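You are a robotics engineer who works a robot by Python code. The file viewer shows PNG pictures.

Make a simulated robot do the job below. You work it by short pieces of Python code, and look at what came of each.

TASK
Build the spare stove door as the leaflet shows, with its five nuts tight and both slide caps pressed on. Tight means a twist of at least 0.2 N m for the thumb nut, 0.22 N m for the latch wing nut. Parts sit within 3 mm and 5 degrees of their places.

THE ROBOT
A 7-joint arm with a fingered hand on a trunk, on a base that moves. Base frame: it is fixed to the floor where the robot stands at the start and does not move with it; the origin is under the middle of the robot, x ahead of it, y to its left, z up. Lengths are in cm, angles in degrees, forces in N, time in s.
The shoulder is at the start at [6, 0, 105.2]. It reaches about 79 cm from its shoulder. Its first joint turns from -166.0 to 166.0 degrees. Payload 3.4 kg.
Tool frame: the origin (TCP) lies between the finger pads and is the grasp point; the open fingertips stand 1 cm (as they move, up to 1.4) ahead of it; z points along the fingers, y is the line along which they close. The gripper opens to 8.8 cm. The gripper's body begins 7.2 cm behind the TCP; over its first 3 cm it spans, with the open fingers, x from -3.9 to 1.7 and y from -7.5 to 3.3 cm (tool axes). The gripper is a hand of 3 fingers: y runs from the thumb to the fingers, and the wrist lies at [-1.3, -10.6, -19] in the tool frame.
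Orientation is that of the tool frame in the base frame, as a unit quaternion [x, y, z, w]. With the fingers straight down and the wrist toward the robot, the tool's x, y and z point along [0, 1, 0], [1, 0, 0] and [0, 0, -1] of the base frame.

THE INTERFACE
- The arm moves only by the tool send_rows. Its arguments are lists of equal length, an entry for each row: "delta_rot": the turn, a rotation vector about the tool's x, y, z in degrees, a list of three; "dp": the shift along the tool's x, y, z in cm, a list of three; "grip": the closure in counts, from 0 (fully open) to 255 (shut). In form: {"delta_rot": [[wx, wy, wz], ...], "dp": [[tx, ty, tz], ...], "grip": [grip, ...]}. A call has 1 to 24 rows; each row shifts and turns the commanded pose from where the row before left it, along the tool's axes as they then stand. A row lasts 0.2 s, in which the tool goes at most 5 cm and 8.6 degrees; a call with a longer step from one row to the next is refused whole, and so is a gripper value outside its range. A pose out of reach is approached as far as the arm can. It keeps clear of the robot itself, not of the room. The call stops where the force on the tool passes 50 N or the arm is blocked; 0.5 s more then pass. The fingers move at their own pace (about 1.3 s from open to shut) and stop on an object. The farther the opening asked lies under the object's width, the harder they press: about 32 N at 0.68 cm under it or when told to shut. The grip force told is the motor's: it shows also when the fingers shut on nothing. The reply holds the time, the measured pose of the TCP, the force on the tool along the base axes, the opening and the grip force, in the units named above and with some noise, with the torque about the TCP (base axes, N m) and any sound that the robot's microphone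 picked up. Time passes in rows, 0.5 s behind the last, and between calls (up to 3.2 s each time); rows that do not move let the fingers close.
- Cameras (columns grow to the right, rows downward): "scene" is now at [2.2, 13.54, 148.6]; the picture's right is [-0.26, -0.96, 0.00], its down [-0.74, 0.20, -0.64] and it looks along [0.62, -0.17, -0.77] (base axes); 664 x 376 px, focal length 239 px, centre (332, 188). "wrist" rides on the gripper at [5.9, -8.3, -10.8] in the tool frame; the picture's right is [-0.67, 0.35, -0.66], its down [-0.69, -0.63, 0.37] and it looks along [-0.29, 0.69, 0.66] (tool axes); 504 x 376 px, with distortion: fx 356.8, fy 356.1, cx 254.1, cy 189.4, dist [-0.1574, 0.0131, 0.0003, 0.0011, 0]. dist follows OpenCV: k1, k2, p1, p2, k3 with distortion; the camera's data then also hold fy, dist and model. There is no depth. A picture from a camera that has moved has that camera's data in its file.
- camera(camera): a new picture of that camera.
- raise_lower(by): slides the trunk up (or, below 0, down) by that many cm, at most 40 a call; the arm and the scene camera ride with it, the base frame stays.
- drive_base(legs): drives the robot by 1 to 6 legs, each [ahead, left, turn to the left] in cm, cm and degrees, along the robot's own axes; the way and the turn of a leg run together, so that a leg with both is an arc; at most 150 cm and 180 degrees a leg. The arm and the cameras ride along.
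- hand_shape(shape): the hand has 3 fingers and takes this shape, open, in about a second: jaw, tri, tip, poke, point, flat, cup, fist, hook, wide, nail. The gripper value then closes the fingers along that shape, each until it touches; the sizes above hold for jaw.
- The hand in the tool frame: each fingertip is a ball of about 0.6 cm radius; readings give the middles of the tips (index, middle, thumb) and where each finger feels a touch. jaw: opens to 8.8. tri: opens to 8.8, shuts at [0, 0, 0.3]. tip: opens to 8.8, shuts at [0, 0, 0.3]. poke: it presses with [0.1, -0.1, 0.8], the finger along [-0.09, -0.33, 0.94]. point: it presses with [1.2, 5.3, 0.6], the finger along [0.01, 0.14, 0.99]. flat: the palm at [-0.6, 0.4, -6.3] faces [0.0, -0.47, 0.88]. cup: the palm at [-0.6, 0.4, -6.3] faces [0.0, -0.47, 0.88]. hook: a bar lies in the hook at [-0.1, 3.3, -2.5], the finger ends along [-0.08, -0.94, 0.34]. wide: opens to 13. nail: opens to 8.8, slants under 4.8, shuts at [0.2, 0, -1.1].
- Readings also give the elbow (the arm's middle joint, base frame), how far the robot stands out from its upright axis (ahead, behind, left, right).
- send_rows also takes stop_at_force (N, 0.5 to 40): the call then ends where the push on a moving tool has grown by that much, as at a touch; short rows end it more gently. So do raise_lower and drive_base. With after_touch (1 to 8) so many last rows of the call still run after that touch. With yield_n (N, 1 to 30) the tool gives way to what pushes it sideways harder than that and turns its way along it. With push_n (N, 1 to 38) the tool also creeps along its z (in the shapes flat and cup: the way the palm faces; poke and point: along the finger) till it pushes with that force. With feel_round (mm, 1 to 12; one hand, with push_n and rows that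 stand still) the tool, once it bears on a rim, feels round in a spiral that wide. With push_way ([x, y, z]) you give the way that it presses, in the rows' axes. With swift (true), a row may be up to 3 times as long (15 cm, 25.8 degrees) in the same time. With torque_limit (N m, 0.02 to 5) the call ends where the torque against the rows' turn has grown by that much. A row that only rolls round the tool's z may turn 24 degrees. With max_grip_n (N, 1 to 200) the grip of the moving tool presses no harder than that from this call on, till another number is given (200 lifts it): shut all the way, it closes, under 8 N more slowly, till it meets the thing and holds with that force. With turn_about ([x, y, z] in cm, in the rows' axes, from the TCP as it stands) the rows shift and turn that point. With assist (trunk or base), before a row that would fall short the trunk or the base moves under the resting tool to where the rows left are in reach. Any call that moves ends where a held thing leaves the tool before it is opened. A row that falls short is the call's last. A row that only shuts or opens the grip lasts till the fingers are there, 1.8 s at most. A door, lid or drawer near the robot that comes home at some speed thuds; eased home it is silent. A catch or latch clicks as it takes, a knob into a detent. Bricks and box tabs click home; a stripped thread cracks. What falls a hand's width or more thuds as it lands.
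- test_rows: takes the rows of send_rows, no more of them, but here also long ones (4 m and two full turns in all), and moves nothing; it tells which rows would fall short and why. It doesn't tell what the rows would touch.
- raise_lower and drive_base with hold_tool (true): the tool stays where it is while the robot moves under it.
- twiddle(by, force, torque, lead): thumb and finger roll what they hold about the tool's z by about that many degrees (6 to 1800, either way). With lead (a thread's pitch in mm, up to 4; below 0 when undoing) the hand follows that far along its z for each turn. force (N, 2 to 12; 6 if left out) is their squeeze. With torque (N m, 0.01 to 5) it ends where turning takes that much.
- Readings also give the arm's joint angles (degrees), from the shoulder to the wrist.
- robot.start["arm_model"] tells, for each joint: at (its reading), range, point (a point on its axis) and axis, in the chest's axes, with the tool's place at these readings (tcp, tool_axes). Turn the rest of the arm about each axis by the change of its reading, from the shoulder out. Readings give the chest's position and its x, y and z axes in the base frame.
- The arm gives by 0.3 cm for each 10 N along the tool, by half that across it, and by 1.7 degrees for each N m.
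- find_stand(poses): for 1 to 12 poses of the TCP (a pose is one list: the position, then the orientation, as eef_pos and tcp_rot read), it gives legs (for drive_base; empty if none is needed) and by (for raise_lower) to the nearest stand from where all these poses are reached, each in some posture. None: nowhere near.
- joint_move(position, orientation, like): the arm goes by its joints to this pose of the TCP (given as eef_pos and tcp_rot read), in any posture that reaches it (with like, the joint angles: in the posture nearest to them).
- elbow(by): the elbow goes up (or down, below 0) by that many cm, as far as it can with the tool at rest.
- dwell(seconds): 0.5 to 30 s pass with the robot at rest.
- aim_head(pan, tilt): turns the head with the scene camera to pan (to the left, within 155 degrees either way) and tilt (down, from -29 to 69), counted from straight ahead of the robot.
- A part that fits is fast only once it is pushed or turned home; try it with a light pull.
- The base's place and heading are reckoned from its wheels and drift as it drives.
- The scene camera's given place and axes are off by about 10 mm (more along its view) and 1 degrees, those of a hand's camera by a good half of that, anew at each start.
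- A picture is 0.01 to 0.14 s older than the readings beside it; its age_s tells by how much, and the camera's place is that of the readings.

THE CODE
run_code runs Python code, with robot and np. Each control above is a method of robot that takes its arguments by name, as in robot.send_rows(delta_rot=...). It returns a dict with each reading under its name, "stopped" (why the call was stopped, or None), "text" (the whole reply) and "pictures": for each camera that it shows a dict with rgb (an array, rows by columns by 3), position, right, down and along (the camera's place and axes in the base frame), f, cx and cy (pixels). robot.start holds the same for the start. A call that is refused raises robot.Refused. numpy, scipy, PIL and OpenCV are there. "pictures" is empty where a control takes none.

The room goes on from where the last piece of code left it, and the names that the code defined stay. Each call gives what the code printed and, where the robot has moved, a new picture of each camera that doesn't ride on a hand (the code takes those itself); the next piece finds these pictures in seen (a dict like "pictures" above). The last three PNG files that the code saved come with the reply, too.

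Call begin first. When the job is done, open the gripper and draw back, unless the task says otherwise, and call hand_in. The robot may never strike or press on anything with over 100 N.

Request:
begin()

```text
The code runs in /workdir/runs/start0.
clock: 0.0
eef_pos: [16.78, -28.49, 112.47]
tcp_rot: [0.707, 0.707, 0.0, 0.0]
ft_force: [0.3, -0.4, 0.2]
torque: [-0.01, 0.0, 0.01]
finger_gap: 8.75
finger_force: 0.1
shape: jaw
fingertips: [[0.56, 4.9, 0.24], [-0.9, 4.98, 0.32], [0.0, -5.01, 0.06]]
joint angles: [67.2, -11.4, -19.4, 106.9, 33.5, 82.7, -90.4]
elbow: [4.04, 1.51, 131.3]
trunk travel left (down, up): [-52.5, 6.5]
robot x, y, heading: [0.31, -0.16, 0.3]
stands out: [24.5, 24.5, 23.9, 33.3]
chest position: [-0.06, -0.04, 105.21]
chest axes: [[1.0, 0.0, 0.0009], [0.0, 1.0, -0.0002], [-0.0009, 0.0002, 1.0]]
head pan, tilt: [-15.4, 50.3]
at 0 s; pictures: scene
```

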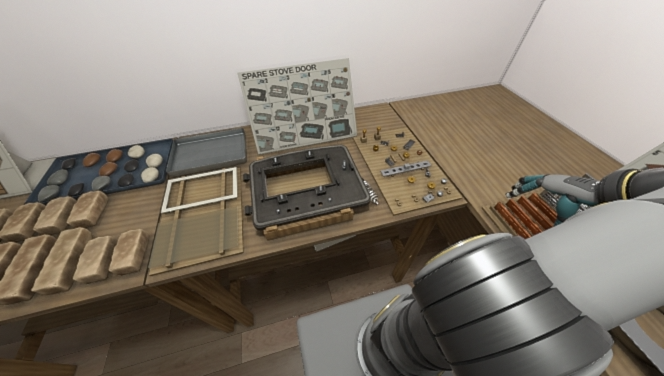

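```python
import json, os
from PIL import Image
print(robot.start.keys())
print(robot.start['arm_model'])
print(robot.start['text'])
print([m for m in dir(robot) if not m.startswith('_')])
p=robot.start['pictures']['scene']
print({k:v for k,v in p.items() if k!='rgb'})
Image.fromarray(p['rgb']).crop((150,40,480,290)).resize((1320,1000),Image.LANCZOS).save('a.png')
w=robot.camera(camera='wrist')
print(w['text'])
print({k:v for k,v in w['pictures']['wrist'].items() if k!='rgb'})
Image.fromarray(w['pictures']['wrist']['rgb']).save('b.png')
```

```text
dict_keys(['stopped', 'text', 'clock', 'eef_pos', 'tcp_rot', 'ft_force', 'torque', 'finger_gap', 'finger_force', 'shape', 'fingertips', 'joint angles', 'elbow', 'trunk travel left (down, up)', 'robot x, y, heading', 'stands out', 'chest position', 'chest axes', 'head pan, tilt', 'pictures', 'arm_model'])
{'at': [67.24, -11.42, -19.38, 106.86, 33.45, 82.66, -90.37], 'range': [[-164.0, 164.0], [-84.0, 118.0], [-147.0, 147.0], [2.0, 147.0], [-164.0, 164.0], [-115.0, 115.0], [-172.0, 172.0]], 'point': [[6.08, -0.02, -15.32], [6.1, -0.02, 0.03], [5.5, 1.4, 7.69], [4.3, 1.36, 26.19], [4.82, -8.87, 28.54], [6.33, -29.82, 26.3], [10.54, -29.82, 20.71]], 'axis': [[-0.0009, 0.0002, -1.0], [0.9221, 0.3869, -0.0008], [-0.0757, 0.1823, 0.9803], [0.9958, 0.065, 0.0648], [0.0716, -0.9918, -0.106], [0.7992, -0.0065, 0.6011], [0.6011, 0.0001, -0.7992]], 'slides': [False, False, False, False, False, False, False], 'tcp': [16.9, -28.55, 7.31], 'tool_axes': [[0.0001, 1.0, 0.0001], [1.0, -0.0001, -0.0009], [-0.0009, 0.0001, -1.0]]}
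clock: 0.0
eef_pos: [16.78, -28.49, 112.47]
tcp_rot: [0.707, 0.707, 0.0, 0.0]
ft_force: [0.3, -0.4, 0.2]
torque: [-0.01, 0.0, 0.01]
finger_gap: 8.75
finger_force: 0.1
shape: jaw
fingertips: [[0.56, 4.9, 0.24], [-0.9, 4.98, 0.32], [0.0, -5.01, 0.06]]
joint angles: [67.2, -11.4, -19.4, 106.9, 33.5, 82.7, -90.4]
elbow: [4.04, 1.51, 131.3]
trunk travel left (down, up): [-52.5, 6.5]
robot x, y, heading: [0.31, -0.16, 0.3]
stands out: [24.5, 24.5, 23.9, 33.3]
chest position: [-0.06, -0.04, 105.21]
chest axes: [[1.0, 0.0, 0.0009], [0.0, 1.0, -0.0002], [-0.0009, 0.0002, 1.0]]
head pan, tilt: [-15.4, 50.3]
['Refused', 'start']
{'position': array([  2.2 ,  13.54, 148.6 ]), 'right': array([-0.2647, -0.9643,  0.    ]), 'down': array([-0.741 ,  0.2034, -0.6399]), 'along': array([ 0.6171, -0.1694, -0.7684]), 'f': 239.1, 'cx': 332.0, 'cy': 188.0, 'age_s': 0.021}
taken
{'position': array([  8.28, -22.71, 123.15]), 'right': array([ 0.347 , -0.6703,  0.656 ]), 'down': array([-0.6292, -0.685 , -0.3672]), 'along': array([ 0.6955, -0.2853, -0.6595]), 'f': 356.8, 'cx': 254.1, 'cy': 189.4, 'fy': 356.1, 'dist': array([-0.1574,  0.0131,  0.0003,  0.0011,  0.    ]), 'model': 'radial', 'age_s': 0.031}
at 0 s; pictures: a.png, b.png
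```

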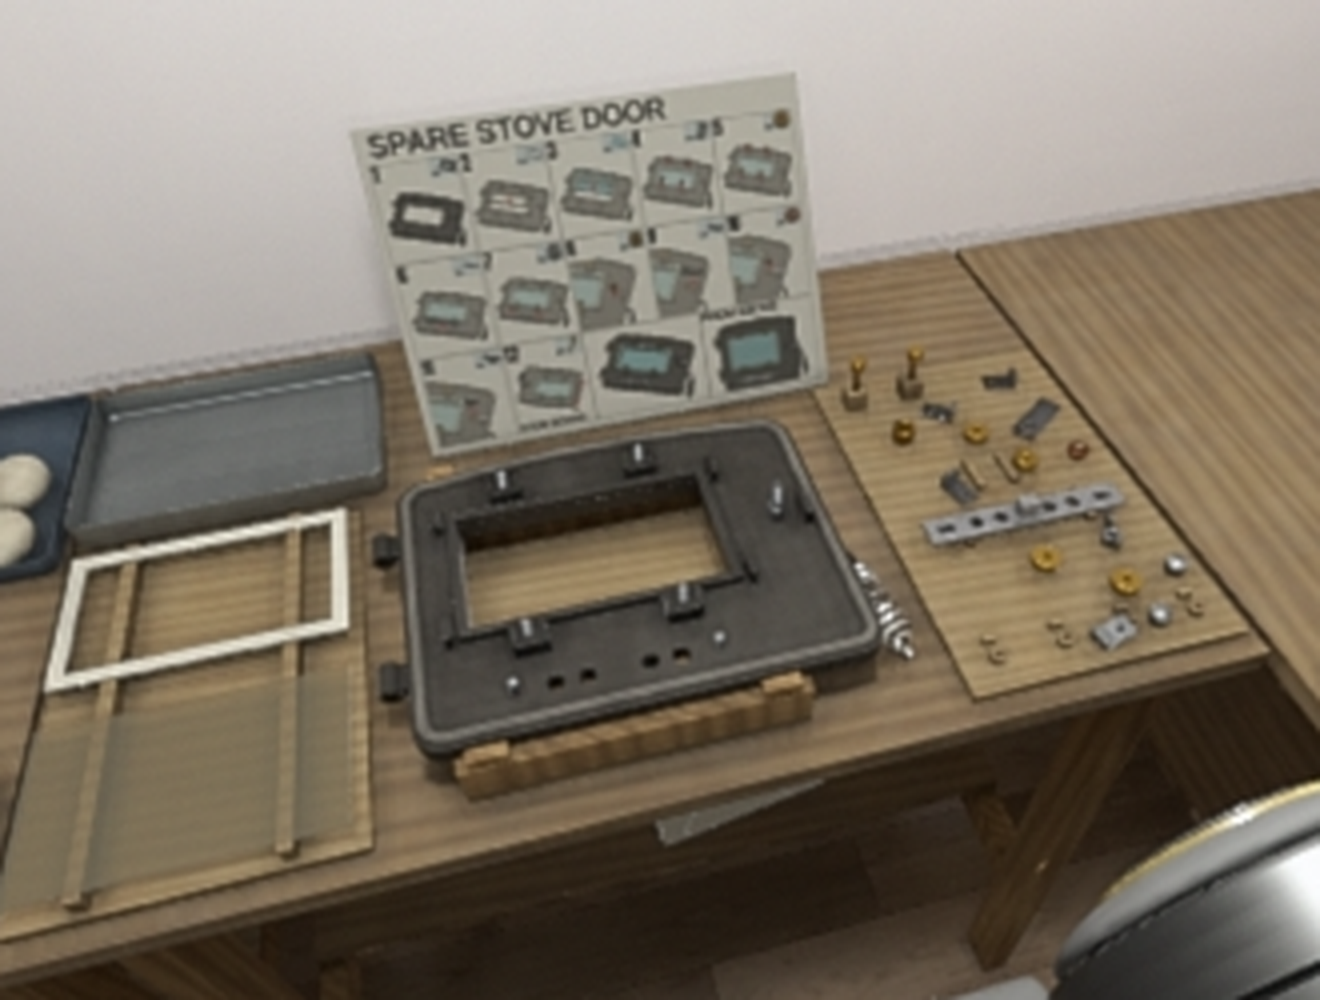

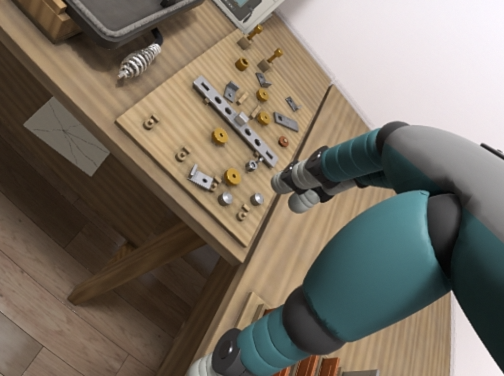

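```python
lib = r'''
import numpy as np, cv2, time
from PIL import Image, ImageDraw
from scipy.spatial.transform import Rotation as Rot
np.set_printoptions(precision=2, suppress=True, linewidth=160)
def Kof(p):
    return np.array([[p['f'],0,p['cx']],[0,p.get('fy',p['f']),p['cy']],[0,0,1.]])
def camR(p):
    M=np.array([p['right'],p['down'],p['along']]).T
    u,s,vt=np.linalg.svd(M); return u@vt
def ray(p,uv):
    uv=np.array(uv,float).reshape(-1,1,2)
    d=p.get('dist',np.zeros(5))
    n=cv2.undistortPointsIter(uv,Kof(p),np.array(d,float),None,None,(3,50,1e-9)).reshape(-1,2)
    v=np.c_[n,np.ones(len(n))]@camR(p).T
    v/=np.linalg.norm(v,axis=1)[:,None]
    return v[0] if len(v)==1 else v
def onz(p,uv,z):
    v=np.atleast_2d(ray(p,uv)); o=np.array(p['position'])
    r=o+v*((z-o[2])/v[:,2])[:,None]
    return r[0] if len(r)==1 else r
def proj(p,X):
    X=np.array(X,float).reshape(-1,3)
    c=(X-p['position'])@camR(p)
    r=cv2.projectPoints(c,np.zeros(3),np.zeros(3),Kof(p),np.array(p.get('dist',np.zeros(5)),float))[0].reshape(-1,2)
    return r[0] if len(r)==1 else r
def tri(obs):
    A=np.zeros((3,3));b=np.zeros(3)
    for p,uv in obs:
        v=ray(p,uv);M=np.eye(3)-np.outer(v,v);A+=M;b+=M@p['position']
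    X=np.linalg.solve(A,b)
    return X,[float(np.round(np.linalg.norm(proj(p,X)-uv),1)) for p,uv in obs]
'''
open('lib.py','w').write(lib); exec(lib)
S0=robot.start['pictures']['scene']; W0=w['pictures']['wrist']
def sc(x,y): return (150+x/4-0.375,40+y/4-0.375)
for a,b in [(sc(975,697),(117,121)),(sc(1250,632),(246,246)),(sc(1045,558),(220,135)),(sc(1126,580),(233,176)),(sc(1078,449),(283,141)),(sc(828,384),(245,33))]:
    print(tri([(S0,a),(W0,b)]))
```

```text
(array([ 38.95, -17.2 ,  84.16]), [1.9, 4.7])
(array([ 38.33, -42.11,  84.83]), [1.7, 3.8])
(array([ 49.92, -28.82,  85.8 ]), [1.9, 4.3])
(array([ 45.6 , -34.3 ,  85.85]), [1.7, 3.9])
(array([ 62.24, -38.9 ,  85.51]), [1.5, 3.0])
(array([ 79.76, -19.05,  84.77]), [2.1, 4.1])
at 0 s; pictures: none, as the robot has not moved
```

```python
for n,a,z in [('leafBL',sc(435,455),84),('leafBR',sc(828,384),84),('doorNL',sc(425,750),89),('doorNR',sc(878,645),89),('doorFR',sc(780,425),89),('doorFL',sc(400,495),89),
  ('gasket1',sc(48,690),86),('g2',sc(350,628),86),('g3',sc(345,510),86),('g4',sc(72,560),86),('edge',sc(0,975),84),('edge2',sc(1265,655),84),('boardNL',sc(975,697),84.3),('boardNR',sc(1250,632),84.3),('wall',sc(960,250),84)]:
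    print(n,onz(S0,a,z))
for X in [[80,0,110],[85,0,110],[90,0,112],[85,20,112],[85,-19,112]]:
    print(X,proj(S0,X))
print(sc(350,128),sc(797,72))
```

```text
leafBL [79.24 22.92 84.  ]
leafBR [ 79.54 -18.67  84.  ]
doorNL [41.8  25.21 89.  ]
doorNR [42.   -9.34 89.  ]
doorFR [68.89 -9.74 89.  ]
doorFL [68.77 25.58 89.  ]
gasket1 [57.13 53.99 86.  ]
g2 [57.2  30.99 86.  ]
g3 [71.45 31.16 86.  ]
g4 [71.43 54.36 86.  ]
edge [35.23 54.39 84.  ]
edge2 [ 35.81 -42.02  84.  ]
boardNL [ 38.2  -16.77  84.3 ]
boardNR [ 38.08 -42.    84.3 ]
wall [100.49 -43.42  84.  ]
[80, 0, 110] [309.46  81.24]
[85, 0, 110] [306.49  74.54]
[90, 0, 112] [303.22  62.53]
[85, 20, 112] [245.86  75.93]
[85, -19, 112] [358.7   62.28]
(237.125, 71.625) (348.875, 57.625)
at 0 s; pictures: none, as the robot has not moved
```

```python
lib2 = r'''
class St: pass
def upd(r):
    if 'eef_pos' in r and r['eef_pos'] is not None:
        G.r=r; G.p=np.array(r['eef_pos'],float); G.R=Rot.from_quat(r['tcp_rot']).as_matrix()
    return r
def brief(r=None):
    r=r or G.r
    t=r['text'].split('\n')
    keys=('clock','tcp_rot','shape','fingertips','elbow','trunk travel','robot x','stands out','chest','head pan')
    print(' | '.join(l for l in t if not l.startswith(keys)))
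RD=np.array([[0,1,0],[1,0,0],[0,0,-1.]]).T
def Rz(a): return Rot.from_euler('z',a,degrees=True).as_matrix()
def Ry(a): return Rot.from_euler('y',a,degrees=True).as_matrix()
def Rx(a): return Rot.from_euler('x',a,degrees=True).as_matrix()
def down(yaw=0): return Rz(yaw)@RD
def rows_to(p0,R0,p1,R1,step=4.0,rstep=7.5,nmin=1):
    rv=Rot.from_matrix(R0.T@R1).as_rotvec(degrees=True)
    d=np.array(p1,float)-p0
    n=int(max(nmin,np.ceil(np.linalg.norm(d)/step),np.ceil(np.linalg.norm(rv)/rstep)))
    dr=[];dp=[];R=R0.copy()
    for i in range(n):
        dp.append((R.T@d/n).tolist()); dr.append((rv/n).tolist())
        R=R@Rot.from_rotvec(rv/n,degrees=True).as_matrix()
    return dr,dp
def test(p,R):
    dr,dp=rows_to(G.p,G.R,p,R,step=400,rstep=400)
    return robot.test_rows(delta_rot=dr,dp=dp,grip=[G.g]*len(dr))['text']
def move(p=None,R=None,g=None,step=4.0,rstep=7.5,nmin=1,**kw):
    p=G.p if p is None else np.array(p,float); R=G.R if R is None else R
    if g is not None: G.g=g
    dr,dp=rows_to(G.p,G.R,p,R,step,rstep,nmin)
    for i in range(0,len(dr),24):
        r=upd(robot.send_rows(delta_rot=dr[i:i+24],dp=dp[i:i+24],grip=[G.g]*len(dr[i:i+24]),**kw))
        if r['stopped']:
            print('STOPPED:',r['stopped']); break
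    return r
def rel(d,**kw): return move(G.p+np.array(d,float),G.R,**kw)
def grip(g,n=1,**kw):
    G.g=g
    return upd(robot.send_rows(delta_rot=[[0,0,0]]*n,dp=[[0,0,0]]*n,grip=[g]*n,**kw))
def shot(name=None,cam='wrist'):
    r=robot.camera(camera=cam); p=r['pictures'][cam]
    p['tcp']=G.p.copy(); p['Rt']=G.R.copy()
    if name: G.pics[name]=p
    return p
def save(p,fn,box=None,s=2,marks=None):
    im=Image.fromarray(p['rgb'] if isinstance(p,dict) else p)
    if box: im=im.crop(box)
    im=im.resize((int(im.width*s),int(im.height*s)),Image.LANCZOS if s<3 else Image.BICUBIC)
    if marks is not None:
        d=ImageDraw.Draw(im); o=np.array(box[:2]) if box else np.zeros(2)
        for m in np.array(marks).reshape(-1,2):
            x,y=(m+0.5-o)*s
            d.line([x-6,y,x+6,y],fill=(255,0,0)); d.line([x,y-6,x,y+6],fill=(255,0,0))
    im.save(fn)
def warp(p,O,U,V,nu,nv):
    a,b=np.meshgrid(np.arange(nu),np.arange(nv))
    X=np.array(O)+a[...,None]*np.array(U)+b[...,None]*np.array(V)
    c=(X-p['position'])@camR(p)
    x=c[...,0]/c[...,2];y=c[...,1]/c[...,2];r2=x*x+y*y
    k=p.get('dist',np.zeros(5))
    f=1+k[0]*r2+k[1]*r2*r2
    xd=x*f+2*k[2]*x*y+k[3]*(r2+2*x*x); yd=y*f+k[2]*(r2+2*y*y)+2*k[3]*x*y
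    u=xd*p['f']+p['cx']; v=yd*p.get('fy',p['f'])+p['cy']
    bad=(c[...,2]<0.1)|(r2>(1.6 if 'dist' in p else 9)); u[bad]=-10
    return cv2.remap(p['rgb'],u.astype(np.float32),v.astype(np.float32),cv2.INTER_CUBIC)
'''
open('lib2.py','w').write(lib2); exec(lib2)
G=St(); G.pics={}; G.g=0; upd(robot.start)
CP=G.R.T@(W0['position']-G.p); CR=G.R.T@camR(W0)
print(CP,CR)
def tcp_for_cam(c,R): return np.array(c)-R@CP
R1=Ry(-25)@down(15)
print(R1@CR)
for c in [[55,10,108],[55,-5,108]]:
    print(tcp_for_cam(c,R1), test(tcp_for_cam(c,R1),R1))
```

```text
[  5.78  -8.5  -10.68] [[-0.67 -0.69 -0.29]
 [ 0.35 -0.63  0.7 ]
 [-0.66  0.37  0.66]]
[[ 0.18 -0.23  0.95]
 [-0.56 -0.82 -0.1 ]
 [ 0.81 -0.51 -0.28]]
[ 68.31   6.62 102.42] every row is in reach
fingertips at the last pose, as now bent (base frame): [[72.6, 8.3, 104.2], [73.0, 7.0, 104.3], [64.0, 5.3, 100.3]]
[ 68.31  -8.38 102.42] every row is in reach
fingertips at the last pose, as now bent (base frame): [[72.6, -6.7, 104.2], [73.0, -8.0, 104.3], [64.0, -9.7, 100.3]]
at 0 s; pictures: scene
```

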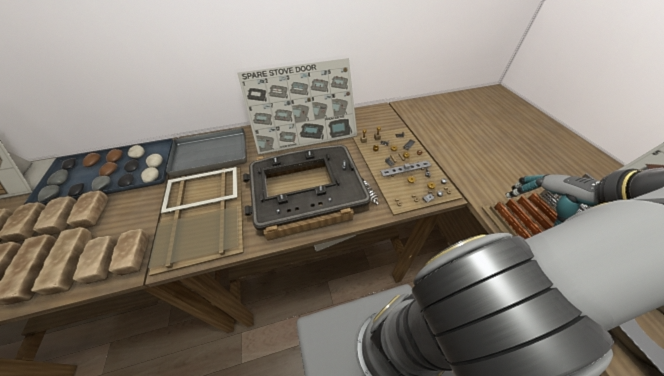

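```python
move([45,-15,114],down(10)); brief()
R1=Ry(-25)@down(15)
move(tcp_for_cam([55,0,114],R1),R1); brief()
p=shot('L0'); save(p,'a.png')
```

```text
eef_pos: [45.14, -15.01, 113.99] | ft_force: [0.1, 0.0, -1.4] | torque: [0.01, -0.01, -0.02] | finger_gap: 8.76 | finger_force: 0.1 | joint angles: [44.0, -0.8, 11.9, 94.0, 27.7, 60.7, -50.3] | joints allow a turn about the tool's z of: [130.0, -80.0]
eef_pos: [68.28, -3.15, 108.67] | ft_force: [-0.4, 0.1, 0.1] | torque: [-0.02, 0.0, -0.01] | finger_gap: 8.78 | finger_force: 0.0 | joint angles: [26.2, 29.0, 24.1, 78.5, 24.9, 17.4, -48.5] | joints allow a turn about the tool's z of: [100.0, -50.0]
at 5 s; pictures: scene, a.png
```

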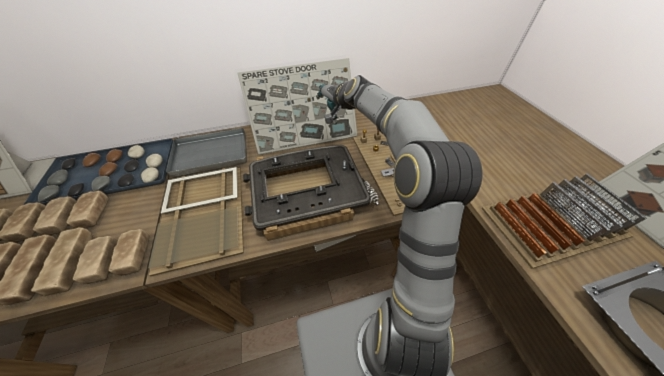

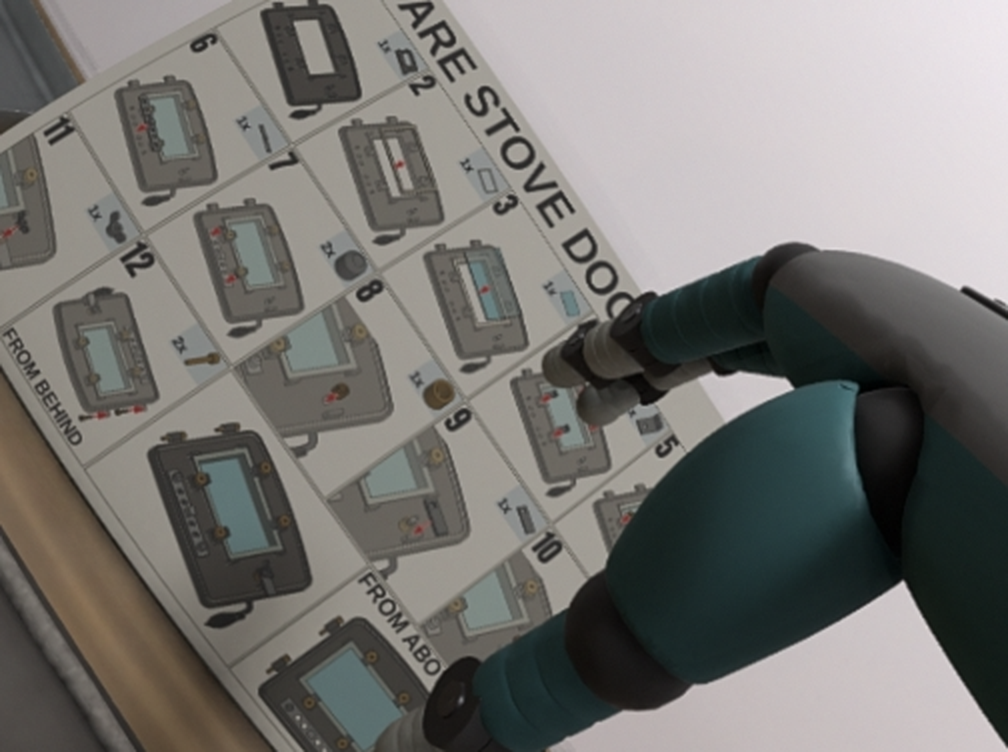

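```python
r=upd(robot.hand_shape(shape='fist')); brief()
p=shot('Lf'); save(p,'b.png')
move(tcp_for_cam([55,-12,114],R1),R1); brief()
p=shot('L1'); save(p,'a.png')
```

```text
eef_pos: [68.27, -3.16, 108.69] | ft_force: [0.1, 0.2, -0.3] | torque: [0.0, 0.0, 0.01] | finger_gap: 0.0 | finger_force: 0.1 | joint angles: [26.3, 28.9, 24.2, 78.7, 25.0, 17.3, -48.6]
eef_pos: [68.25, -15.44, 108.28] | ft_force: [-1.1, 0.2, 0.0] | torque: [-0.02, -0.02, -0.03] | finger_gap: 0.0 | finger_force: 0.1 | joint angles: [41.4, 39.0, 30.4, 65.7, 27.9, 28.8, -62.1] | joints allow a turn about the tool's z of: [100.0, -30.0]
at 8 s; pictures: scene, b.png, a.png
```

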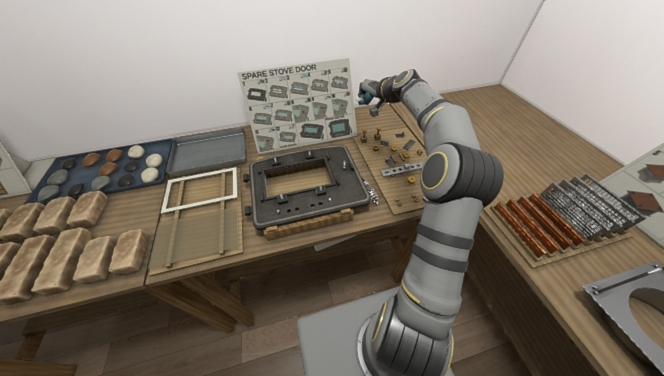

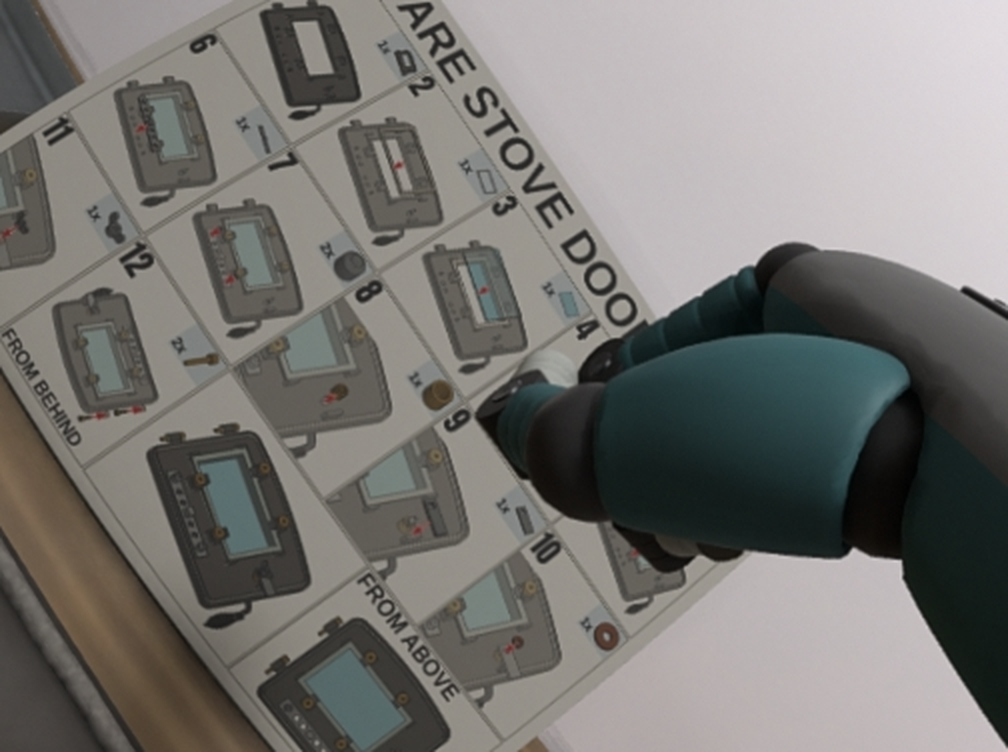

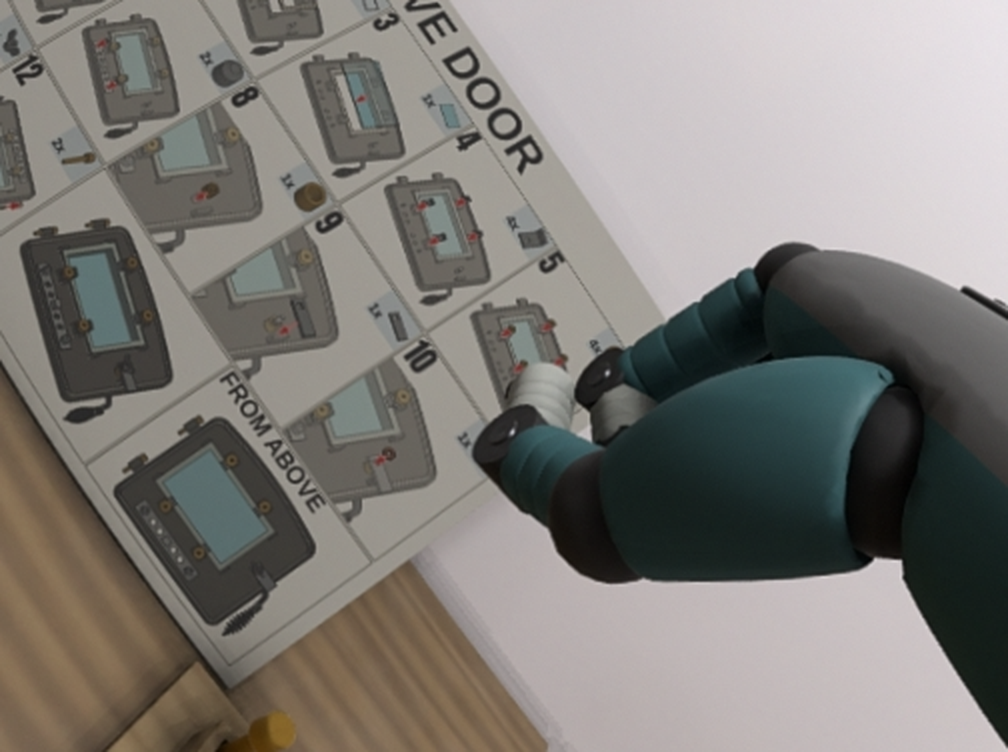

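```python
A=G.pics['Lf'];B=G.pics['L1']
h=lambda x,y:(x/2-0.25,y/2-0.25)
pts=[]
for a,b in [((230,665),(86,464)),((502,738),(372,562)),((232,367),(104,165)),((469,399),(335,202)),((376,268),(250,80)),((328,497),(190,297)),((373,565),(235,364))]:
    X,e=tri([(A,h(*a)),(B,h(*b))]);print(X,e);pts.append(X)
pts=np.array(pts);c=pts.mean(0);n=np.linalg.svd(pts-c)[2][2];print(c,n)
```

```text
[80.98 -6.98 86.25] [1.1, 1.2]
[ 85.5  -19.1   93.56] [0.9, 0.9]
[85.12  5.05 93.88] [1.2, 1.2]
[ 89.14  -2.94 101.65] [1.9, 2.0]
[ 90.03   5.36 101.15] [1.9, 1.8]
[85.52 -2.96 93.78] [1.9, 1.9]
[85.15 -7.05 93.93] [1.0, 1.0]
[85.92 -4.09 94.89] [ 0.87  0.   -0.49]
at 8 s; pictures: none, as the robot has not moved
```

```python
move(G.p+[-10,5,3],R1)
r=upd(robot.drive_base(legs=[[8,0,0]])); print(r['text'])
LN=np.array([-0.872,0,0.49]); LU=np.array([0.49,0,0.872]); LO=np.array([85.3,0,93.8])
def leafpose(y,s,dist,R,uv=(140,170)):
    X=LO+LU*s+[0,y,0]
    pp={'position':np.zeros(3),'right':(R@CR)[:,0],'down':(R@CR)[:,1],'along':(R@CR)[:,2],'f':356.8,'fy':356.1,'cx':254.1,'cy':189.4,'dist':W0['dist']}
    v=ray(pp,uv); c=X-v*dist/(-(v@LN))
    t=tcp_for_cam(c,R)
    box=np.array([[a,b,cc] for a in(-2.4,2.3) for b in (-4.4,3.5) for cc in (-1,)])@R.T+t
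    return t,((box-LO)@LN).min(),box[:,2].min()
R2=Ry(-15)@down(10)
print(R2@CR)
for y,s in [(17,13),(1,13),(-14,13),(17,4),(1,4),(-14,4),(17,-4),(1,-4),(-14,-4)]:
    t,cl,zm=leafpose(y,s,18,R2); print(y,s,t,round(cl,1),round(zm,1),test(t,R2)[:120])
```

```text
clock: 10.4
eef_pos: [65.82, -10.65, 111.11]
tcp_rot: [0.595, 0.774, 0.135, 0.17]
ft_force: [0.0, 0.4, 0.3]
torque: [0.01, -0.02, -0.03]
finger_gap: 0.0
finger_force: 0.1
shape: fist
fingertips: [[0.41, -0.43, -4.81], [-0.8, -0.56, -4.84], [1.67, 1.47, -1.55]]
joint angles: [65.3, 13.0, 48.4, 98.9, 49.6, 25.5, -76.3]
elbow: [19.26, -6.26, 130.06]
trunk travel left (down, up): [-52.5, 6.5]
robot x, y, heading: [8.34, 0.06, -0.1]
stands out: [59.9, 25.2, 23.9, 23.8]
chest position: [7.59, 0.01, 105.2]
chest axes: [[1.0, -0.0004, 0.0013], [0.0004, 1.0, -0.0003], [-0.0013, 0.0003, 1.0]]
head pan, tilt: [-15.4, 50.3]
[[ 0.27 -0.39  0.88]
 [-0.6  -0.78 -0.16]
 [ 0.75 -0.48 -0.45]]
17 13 [ 89.35  11.42 108.82] 1.8 108.6 would fall short: row 1 (row 1: the arm is stretched; short by 8.5 cm and 3.0 degrees; no clear posture reaches the last
1 13 [ 89.35  -4.58 108.82] 1.8 108.6 would fall short: row 1 (row 1: the arm is stretched; short by 7.1 cm and 3.0 degrees; no clear posture reaches the last
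-14 13 [ 89.35 -19.58 108.82] 1.8 108.6 would fall short: row 1 (row 1: the arm is stretched; short by 10.1 cm and 5.0 degrees; no clear posture reaches the las
17 4 [ 84.94  11.42 100.97] 1.8 100.7 would fall short: row 1 (row 1: the arm is stretched; short by 0.9 cm and 0.0 degrees; the last pose is in reach with th
1 4 [ 84.94  -4.58 100.97] 1.8 100.7 would fall short: row 1 (row 1: the arm is stretched; short by 0.9 cm and 0.0 degrees; the last pose is in reach with th
-14 4 [ 84.94 -19.58 100.97] 1.8 100.7 would fall short: row 1 (row 1: the arm is stretched; short by 5.0 cm and 2.0 degrees; no clear posture reaches the last
17 -4 [81.02 11.42 93.99] 1.8 93.7 every row is in reach
fingertips at the last pose, as now bent (base frame): [[79.4, 11.8, 98.5], [79.5, 10.6, 98.5], [8
1 -4 [81.02 -4.58 93.99] 1.8 93.7 every row is in reach
fingertips at the last pose, as now bent (base frame): [[79.4, -4.2, 98.5], [79.5, -5.4, 98.5], [8
-14 -4 [ 81.02 -19.58  93.99] 1.8 93.7 every row is in reach
fingertips at the last pose, as now bent (base frame): [[79.4, -19.2, 98.6], [79.5, -20.4, 98.5],
at 10 s; pictures: scene
```

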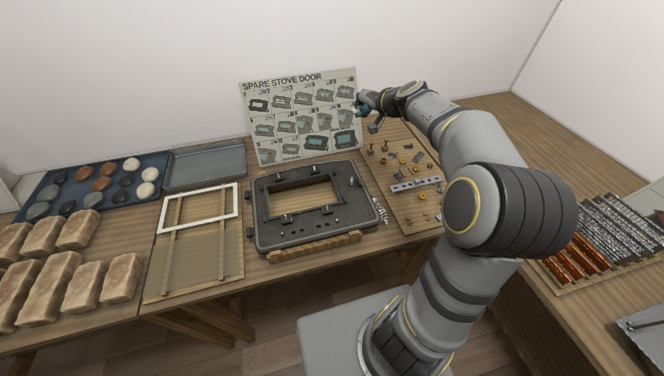

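```python
LP={}
for y,s,d in [(-12,12,25),(2,12,24),(16,12,24),(16,4,22),(2,4,22),(-12,4,22),(-12,-4,22),(2,-4,22),(16,-4,22)]:
    t,cl,zm=leafpose(y,s,d,R2); tx=test(t,R2)
    print(y,s,t,round(cl,1),round(zm,1),tx[:90])
    if tx.startswith('every'):
        move(t,R2); LP[(y,s)]=shot()
def lrect(p,y,s,w=20,hh=12,res=0.02):
    return warp(p,LO+LU*(s+hh/2)+[0,y+w/2,0],[0,-res,0],-LU*res,int(w/res),int(hh/res))
```

```text
-12 12 [ 83.36 -18.12 112.44] 8.8 112.2 would fall short: row 1 (row 1: the arm is stretched; short by 5.3 cm and 3.0 degrees; no 
2 12 [ 84.14  -4.04 111.8 ] 7.8 111.5 would fall short: row 1 (row 1: the arm is stretched; short by 2.9 cm and 2.0 degrees; no 
16 12 [ 84.14   9.96 111.8 ] 7.8 111.5 would fall short: row 1 (row 1: the arm is stretched; short by 3.5 cm and 1.0 degrees; no 
16 4 [ 81.8   10.11 103.54] 5.8 103.3 every row is in reach
fingertips at the last pose, as now bent (base frame): [[80.2, 10.5,
2 4 [ 81.8   -3.89 103.54] 5.8 103.3 every row is in reach
fingertips at the last pose, as now bent (base frame): [[80.1, -3.8,
-12 4 [ 81.8  -17.89 103.54] 5.8 103.3 would fall short: row 1 (row 1: the arm is stretched; short by 3.3 cm and 0.0 degrees; the
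-12 -4 [ 77.88 -17.89  96.56] 5.8 96.3 every row is in reach
fingertips at the last pose, as now bent (base frame): [[75.9, -17.3
2 -4 [77.88 -3.89 96.56] 5.8 96.3 every row is in reach
fingertips at the last pose, as now bent (base frame): [[75.9, -3.8,
16 -4 [77.88 10.11 96.56] 5.8 96.3 every row is in reach
fingertips at the last pose, as now bent (base frame): [[76.3, 10.5,
at 21 s; pictures: scene
```

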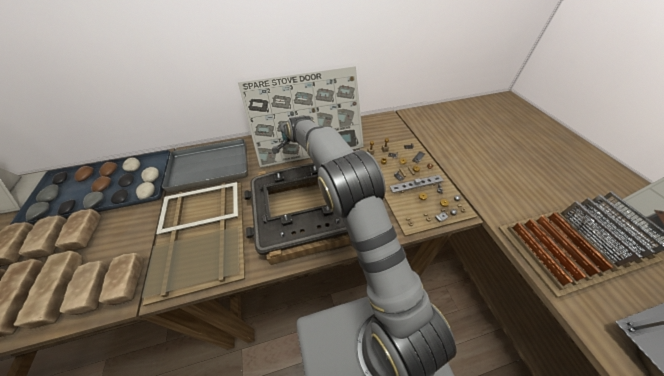

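```python
Image.fromarray(lrect(LP[(16,4)],13,7,24,20,0.02)).save('a.png')
Image.fromarray(lrect(LP[(2,4)],1,7,24,20,0.02)).save('b.png')
Image.fromarray(lrect(LP[(-12,-4)],-10,0,24,20,0.02)).save('c.png')
```

```text
at 21 s; pictures: a.png, b.png, c.png
```

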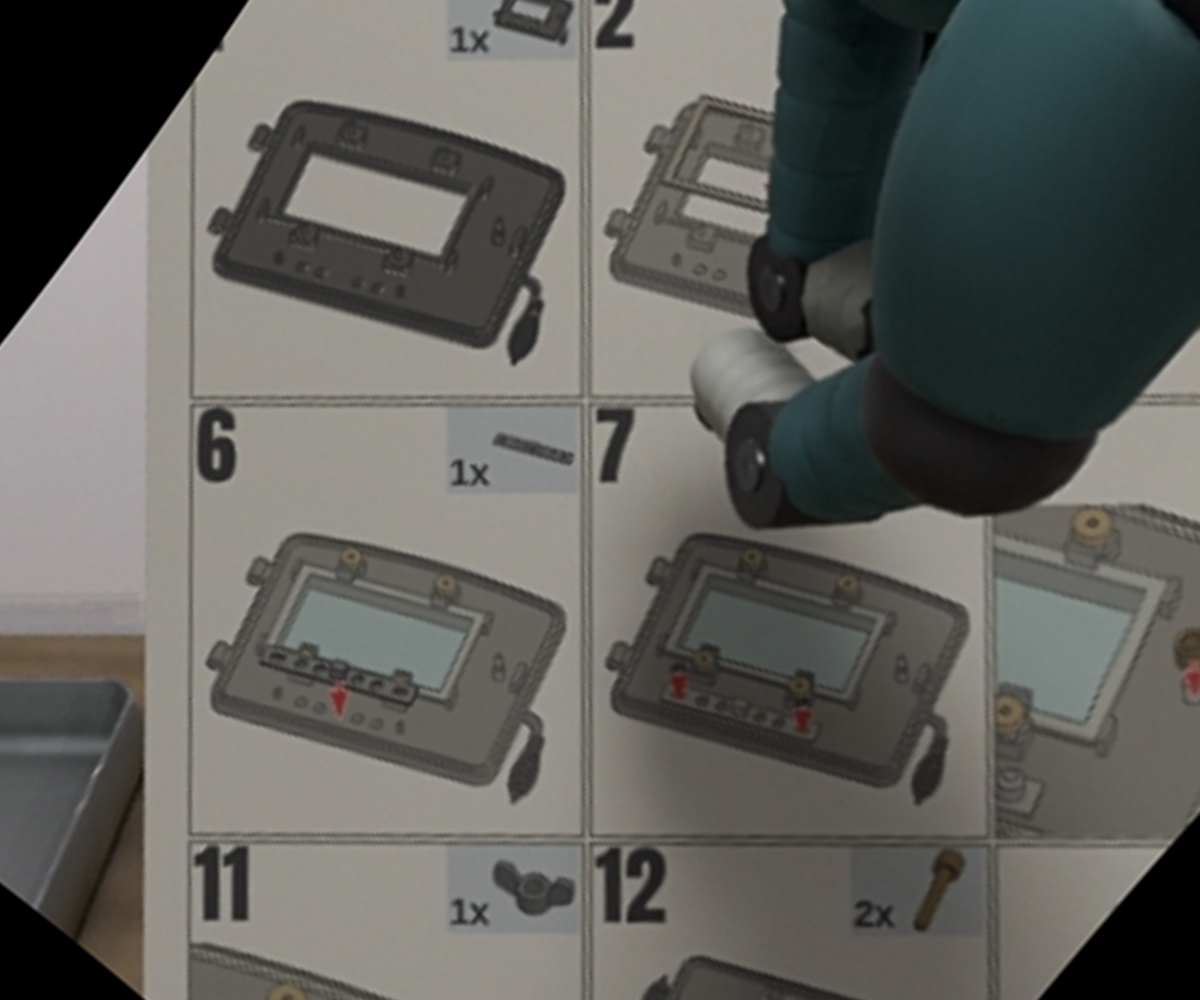

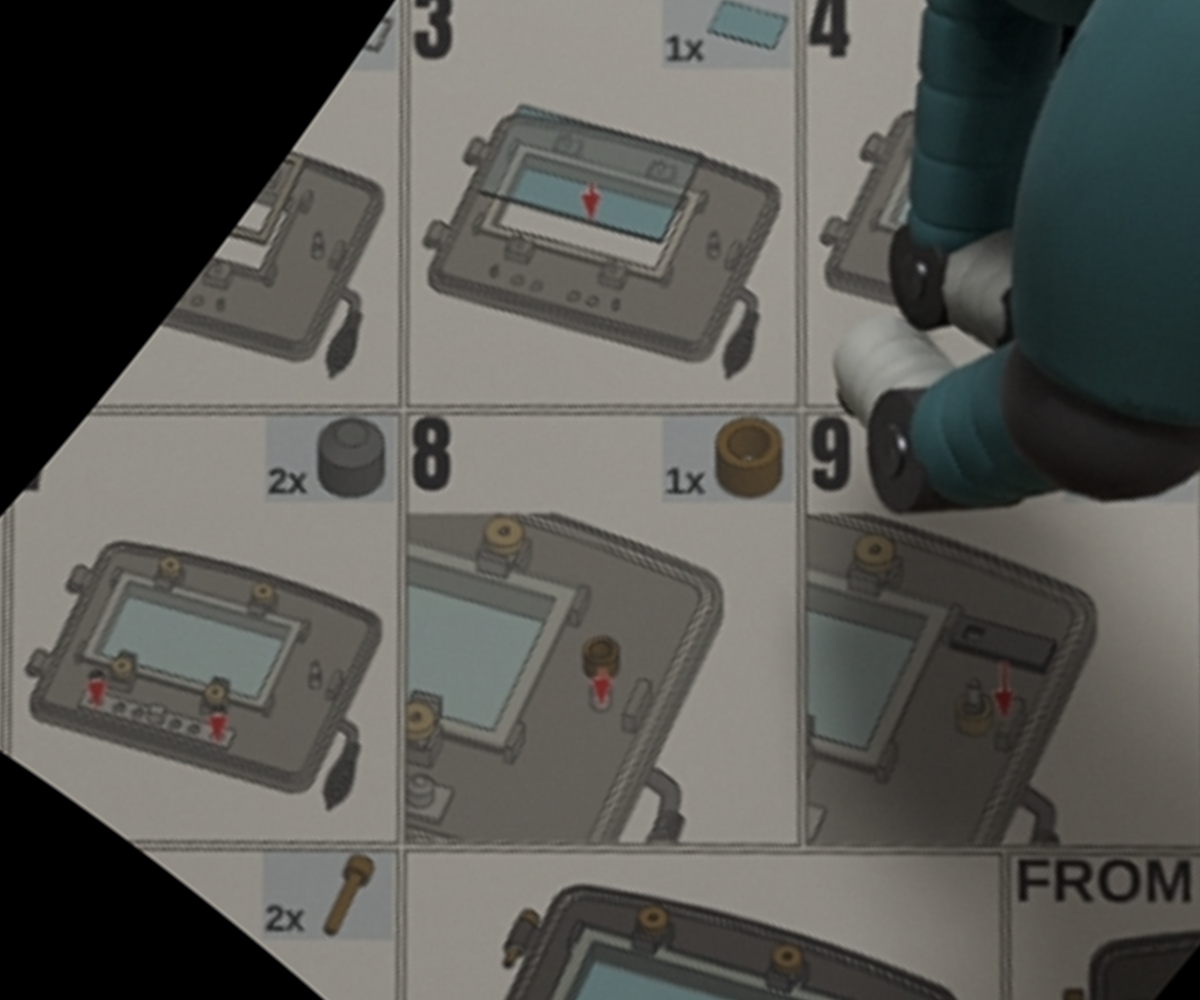

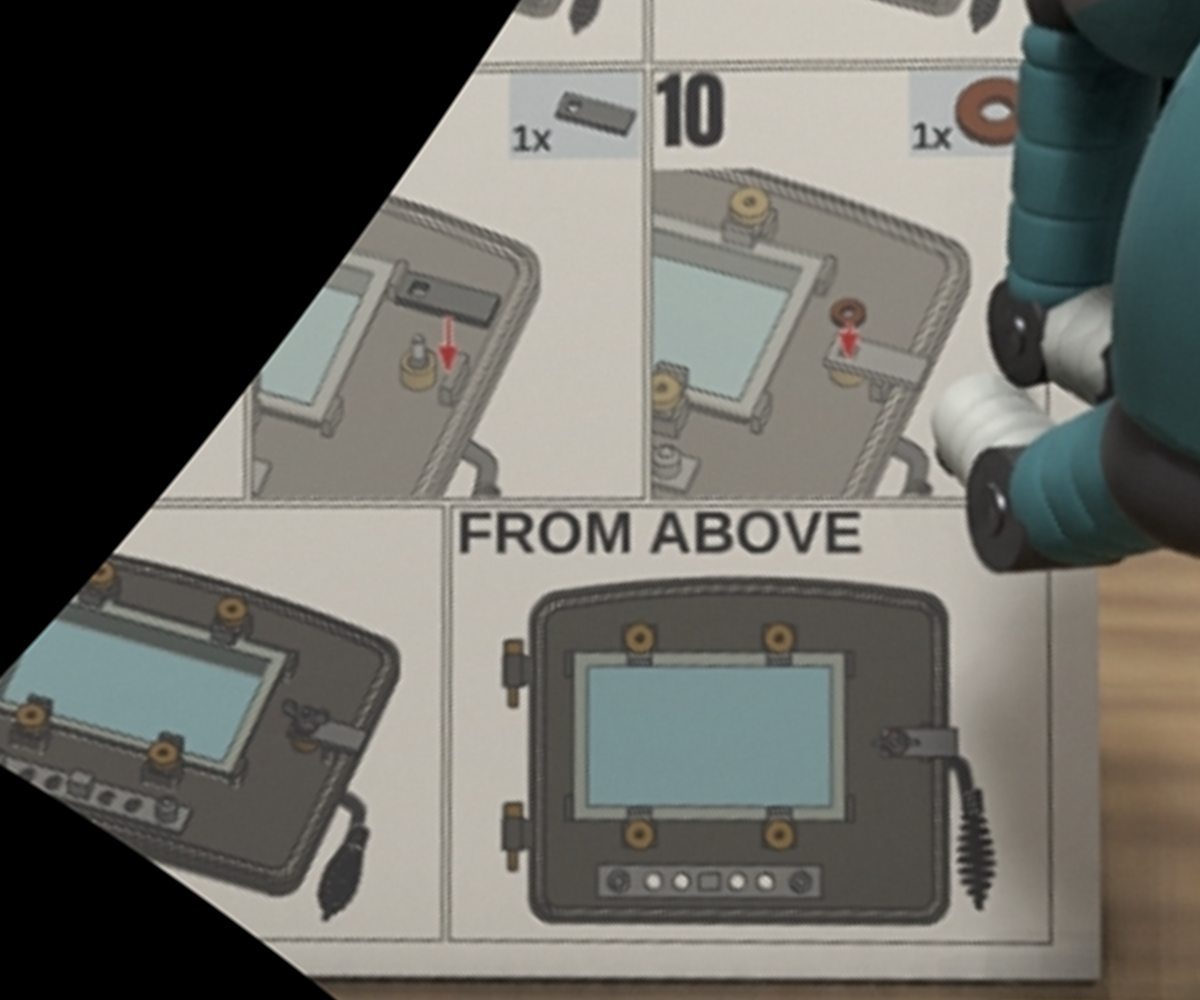

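```python
Image.fromarray(lrect(LP[(16,-4)],14,-4,20,12,0.016)).save('a.png')
Image.fromarray(lrect(LP[(2,-4)],2,-4,20,12,0.016)).save('b.png')
move(G.p+[-5,-8,6],R2)
R3=Ry(-35)@down(20)
for y,s,d in [(-11,12,23),(-11,12,25)]:
    t,cl,zm=leafpose(y,s,d,R3,uv=(150,170)); print(t,cl,zm,test(t,R3)[:200])
```

```text
[ 83.36 -17.35 108.83] 8.17551240946091 106.82395754119376 every row is in reach
fingertips at the last pose, as now bent (base frame): [[80.2, -17.1, 112.3], [80.5, -18.3, 112.4], [83.2, -15.2, 110.4]]
[ 81.44 -17.68 109.49] 10.175512409460923 107.4845506419039 every row is in reach
fingertips at the last pose, as now bent (base frame): [[78.3, -17.4, 113.0], [78.6, -18.6, 113.1], [81.3, -15.5, 111.1]]
at 22 s; pictures: scene, a.png, b.png
```

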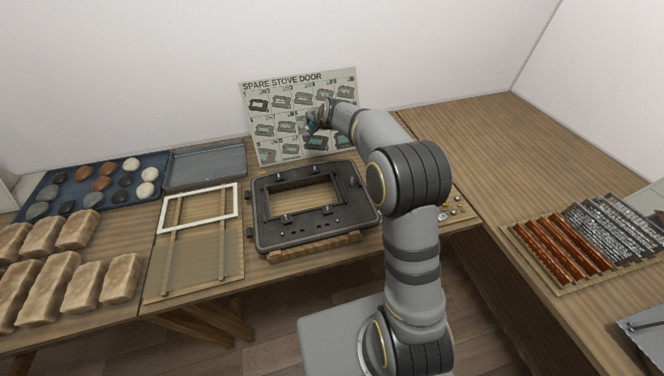

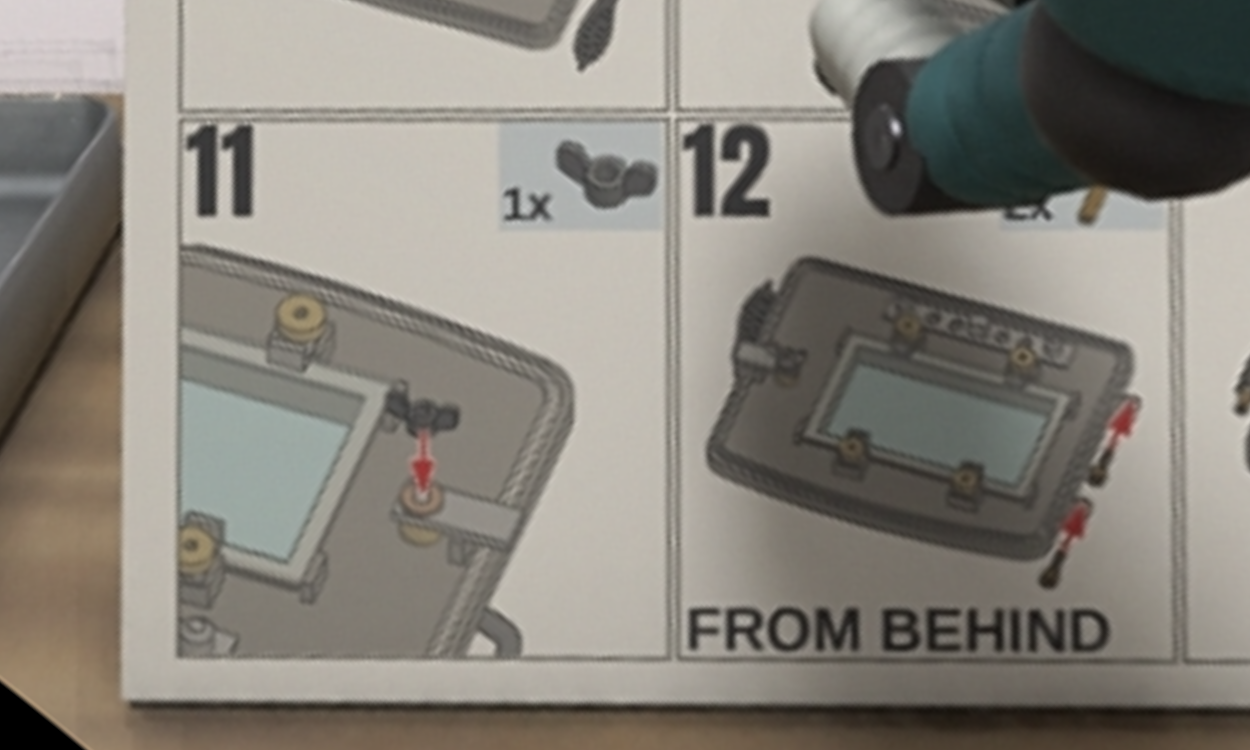

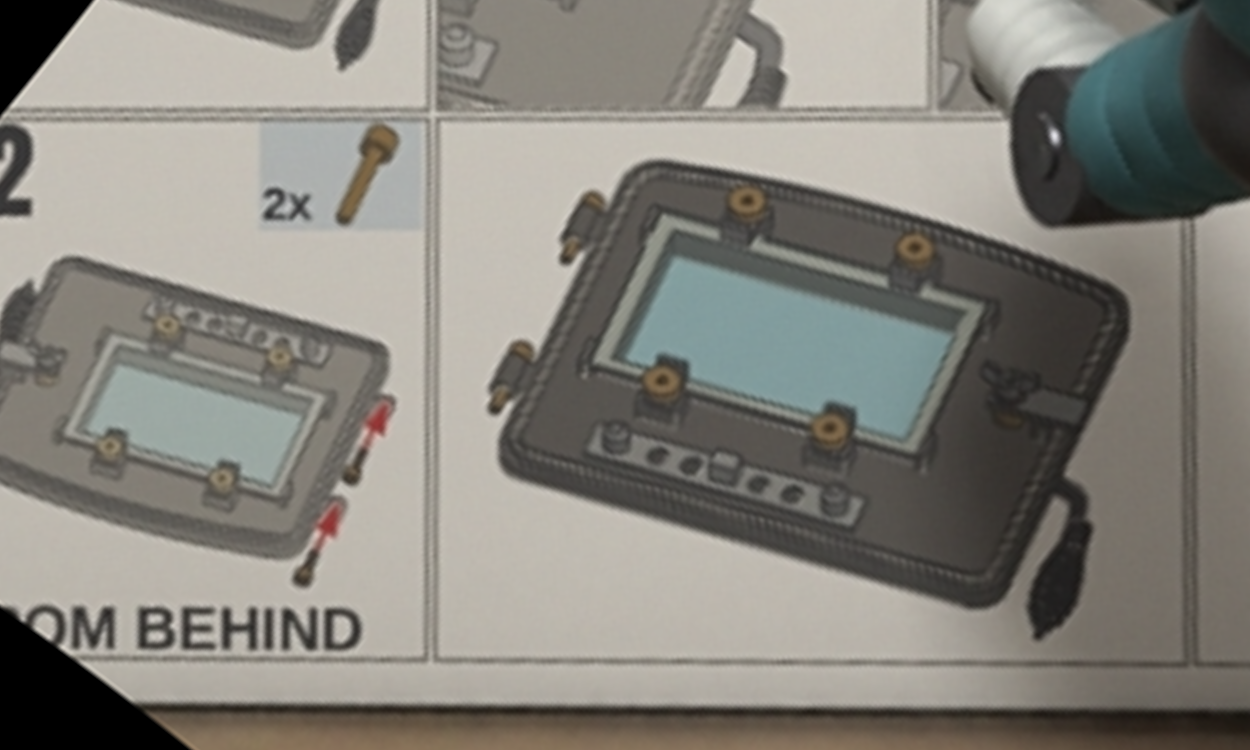

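```python
t,cl,zm=leafpose(-11,12,22,R3,uv=(150,170)); move(t,R3); brief(); LP['45']=shot()
Image.fromarray(lrect(LP['45'],-11,12,20,12,0.016)).save('a.png')
t,cl,zm=leafpose(9,12,22,R3,uv=(150,170)); print(test(t,R3)[:50]); move(t,R3); brief(); LP['2']=shot()
Image.fromarray(lrect(LP['2'],9,12,20,12,0.016)).save('b.png')
move([65,0,112],down(0)); brief()
```

```text
eef_pos: [84.26, -16.93, 107.99] | ft_force: [-0.4, -0.1, 0.0] | torque: [0.0, 0.0, -0.01] | finger_gap: 0.0 | finger_force: 0.1 | joint angles: [29.5, 72.0, 54.8, 15.0, -6.2, 40.7, -60.5] | joints allow a turn about the tool's z of: [80.0, 0.0]
every row is in reach
fingertips at the last pose,
eef_pos: [84.89, 2.63, 108.88] | ft_force: [-0.7, 0.4, -0.3] | torque: [-0.01, -0.03, -0.02] | finger_gap: 0.0 | finger_force: 0.1 | joint angles: [19.0, 50.4, 35.5, 52.7, -11.4, 13.5, -28.3] | joints allow a turn about the tool's z of: [70.0, -20.0]
eef_pos: [64.9, -0.34, 112.11] | ft_force: [0.2, -0.7, -0.1] | torque: [-0.01, -0.03, -0.01] | finger_gap: 0.0 | finger_force: 0.1 | joint angles: [21.3, 14.0, 22.8, 80.6, -5.8, 49.6, 0.9] | joints allow a turn about the tool's z of: [90.0, -70.0]
at 28 s; pictures: scene, a.png, b.png
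```

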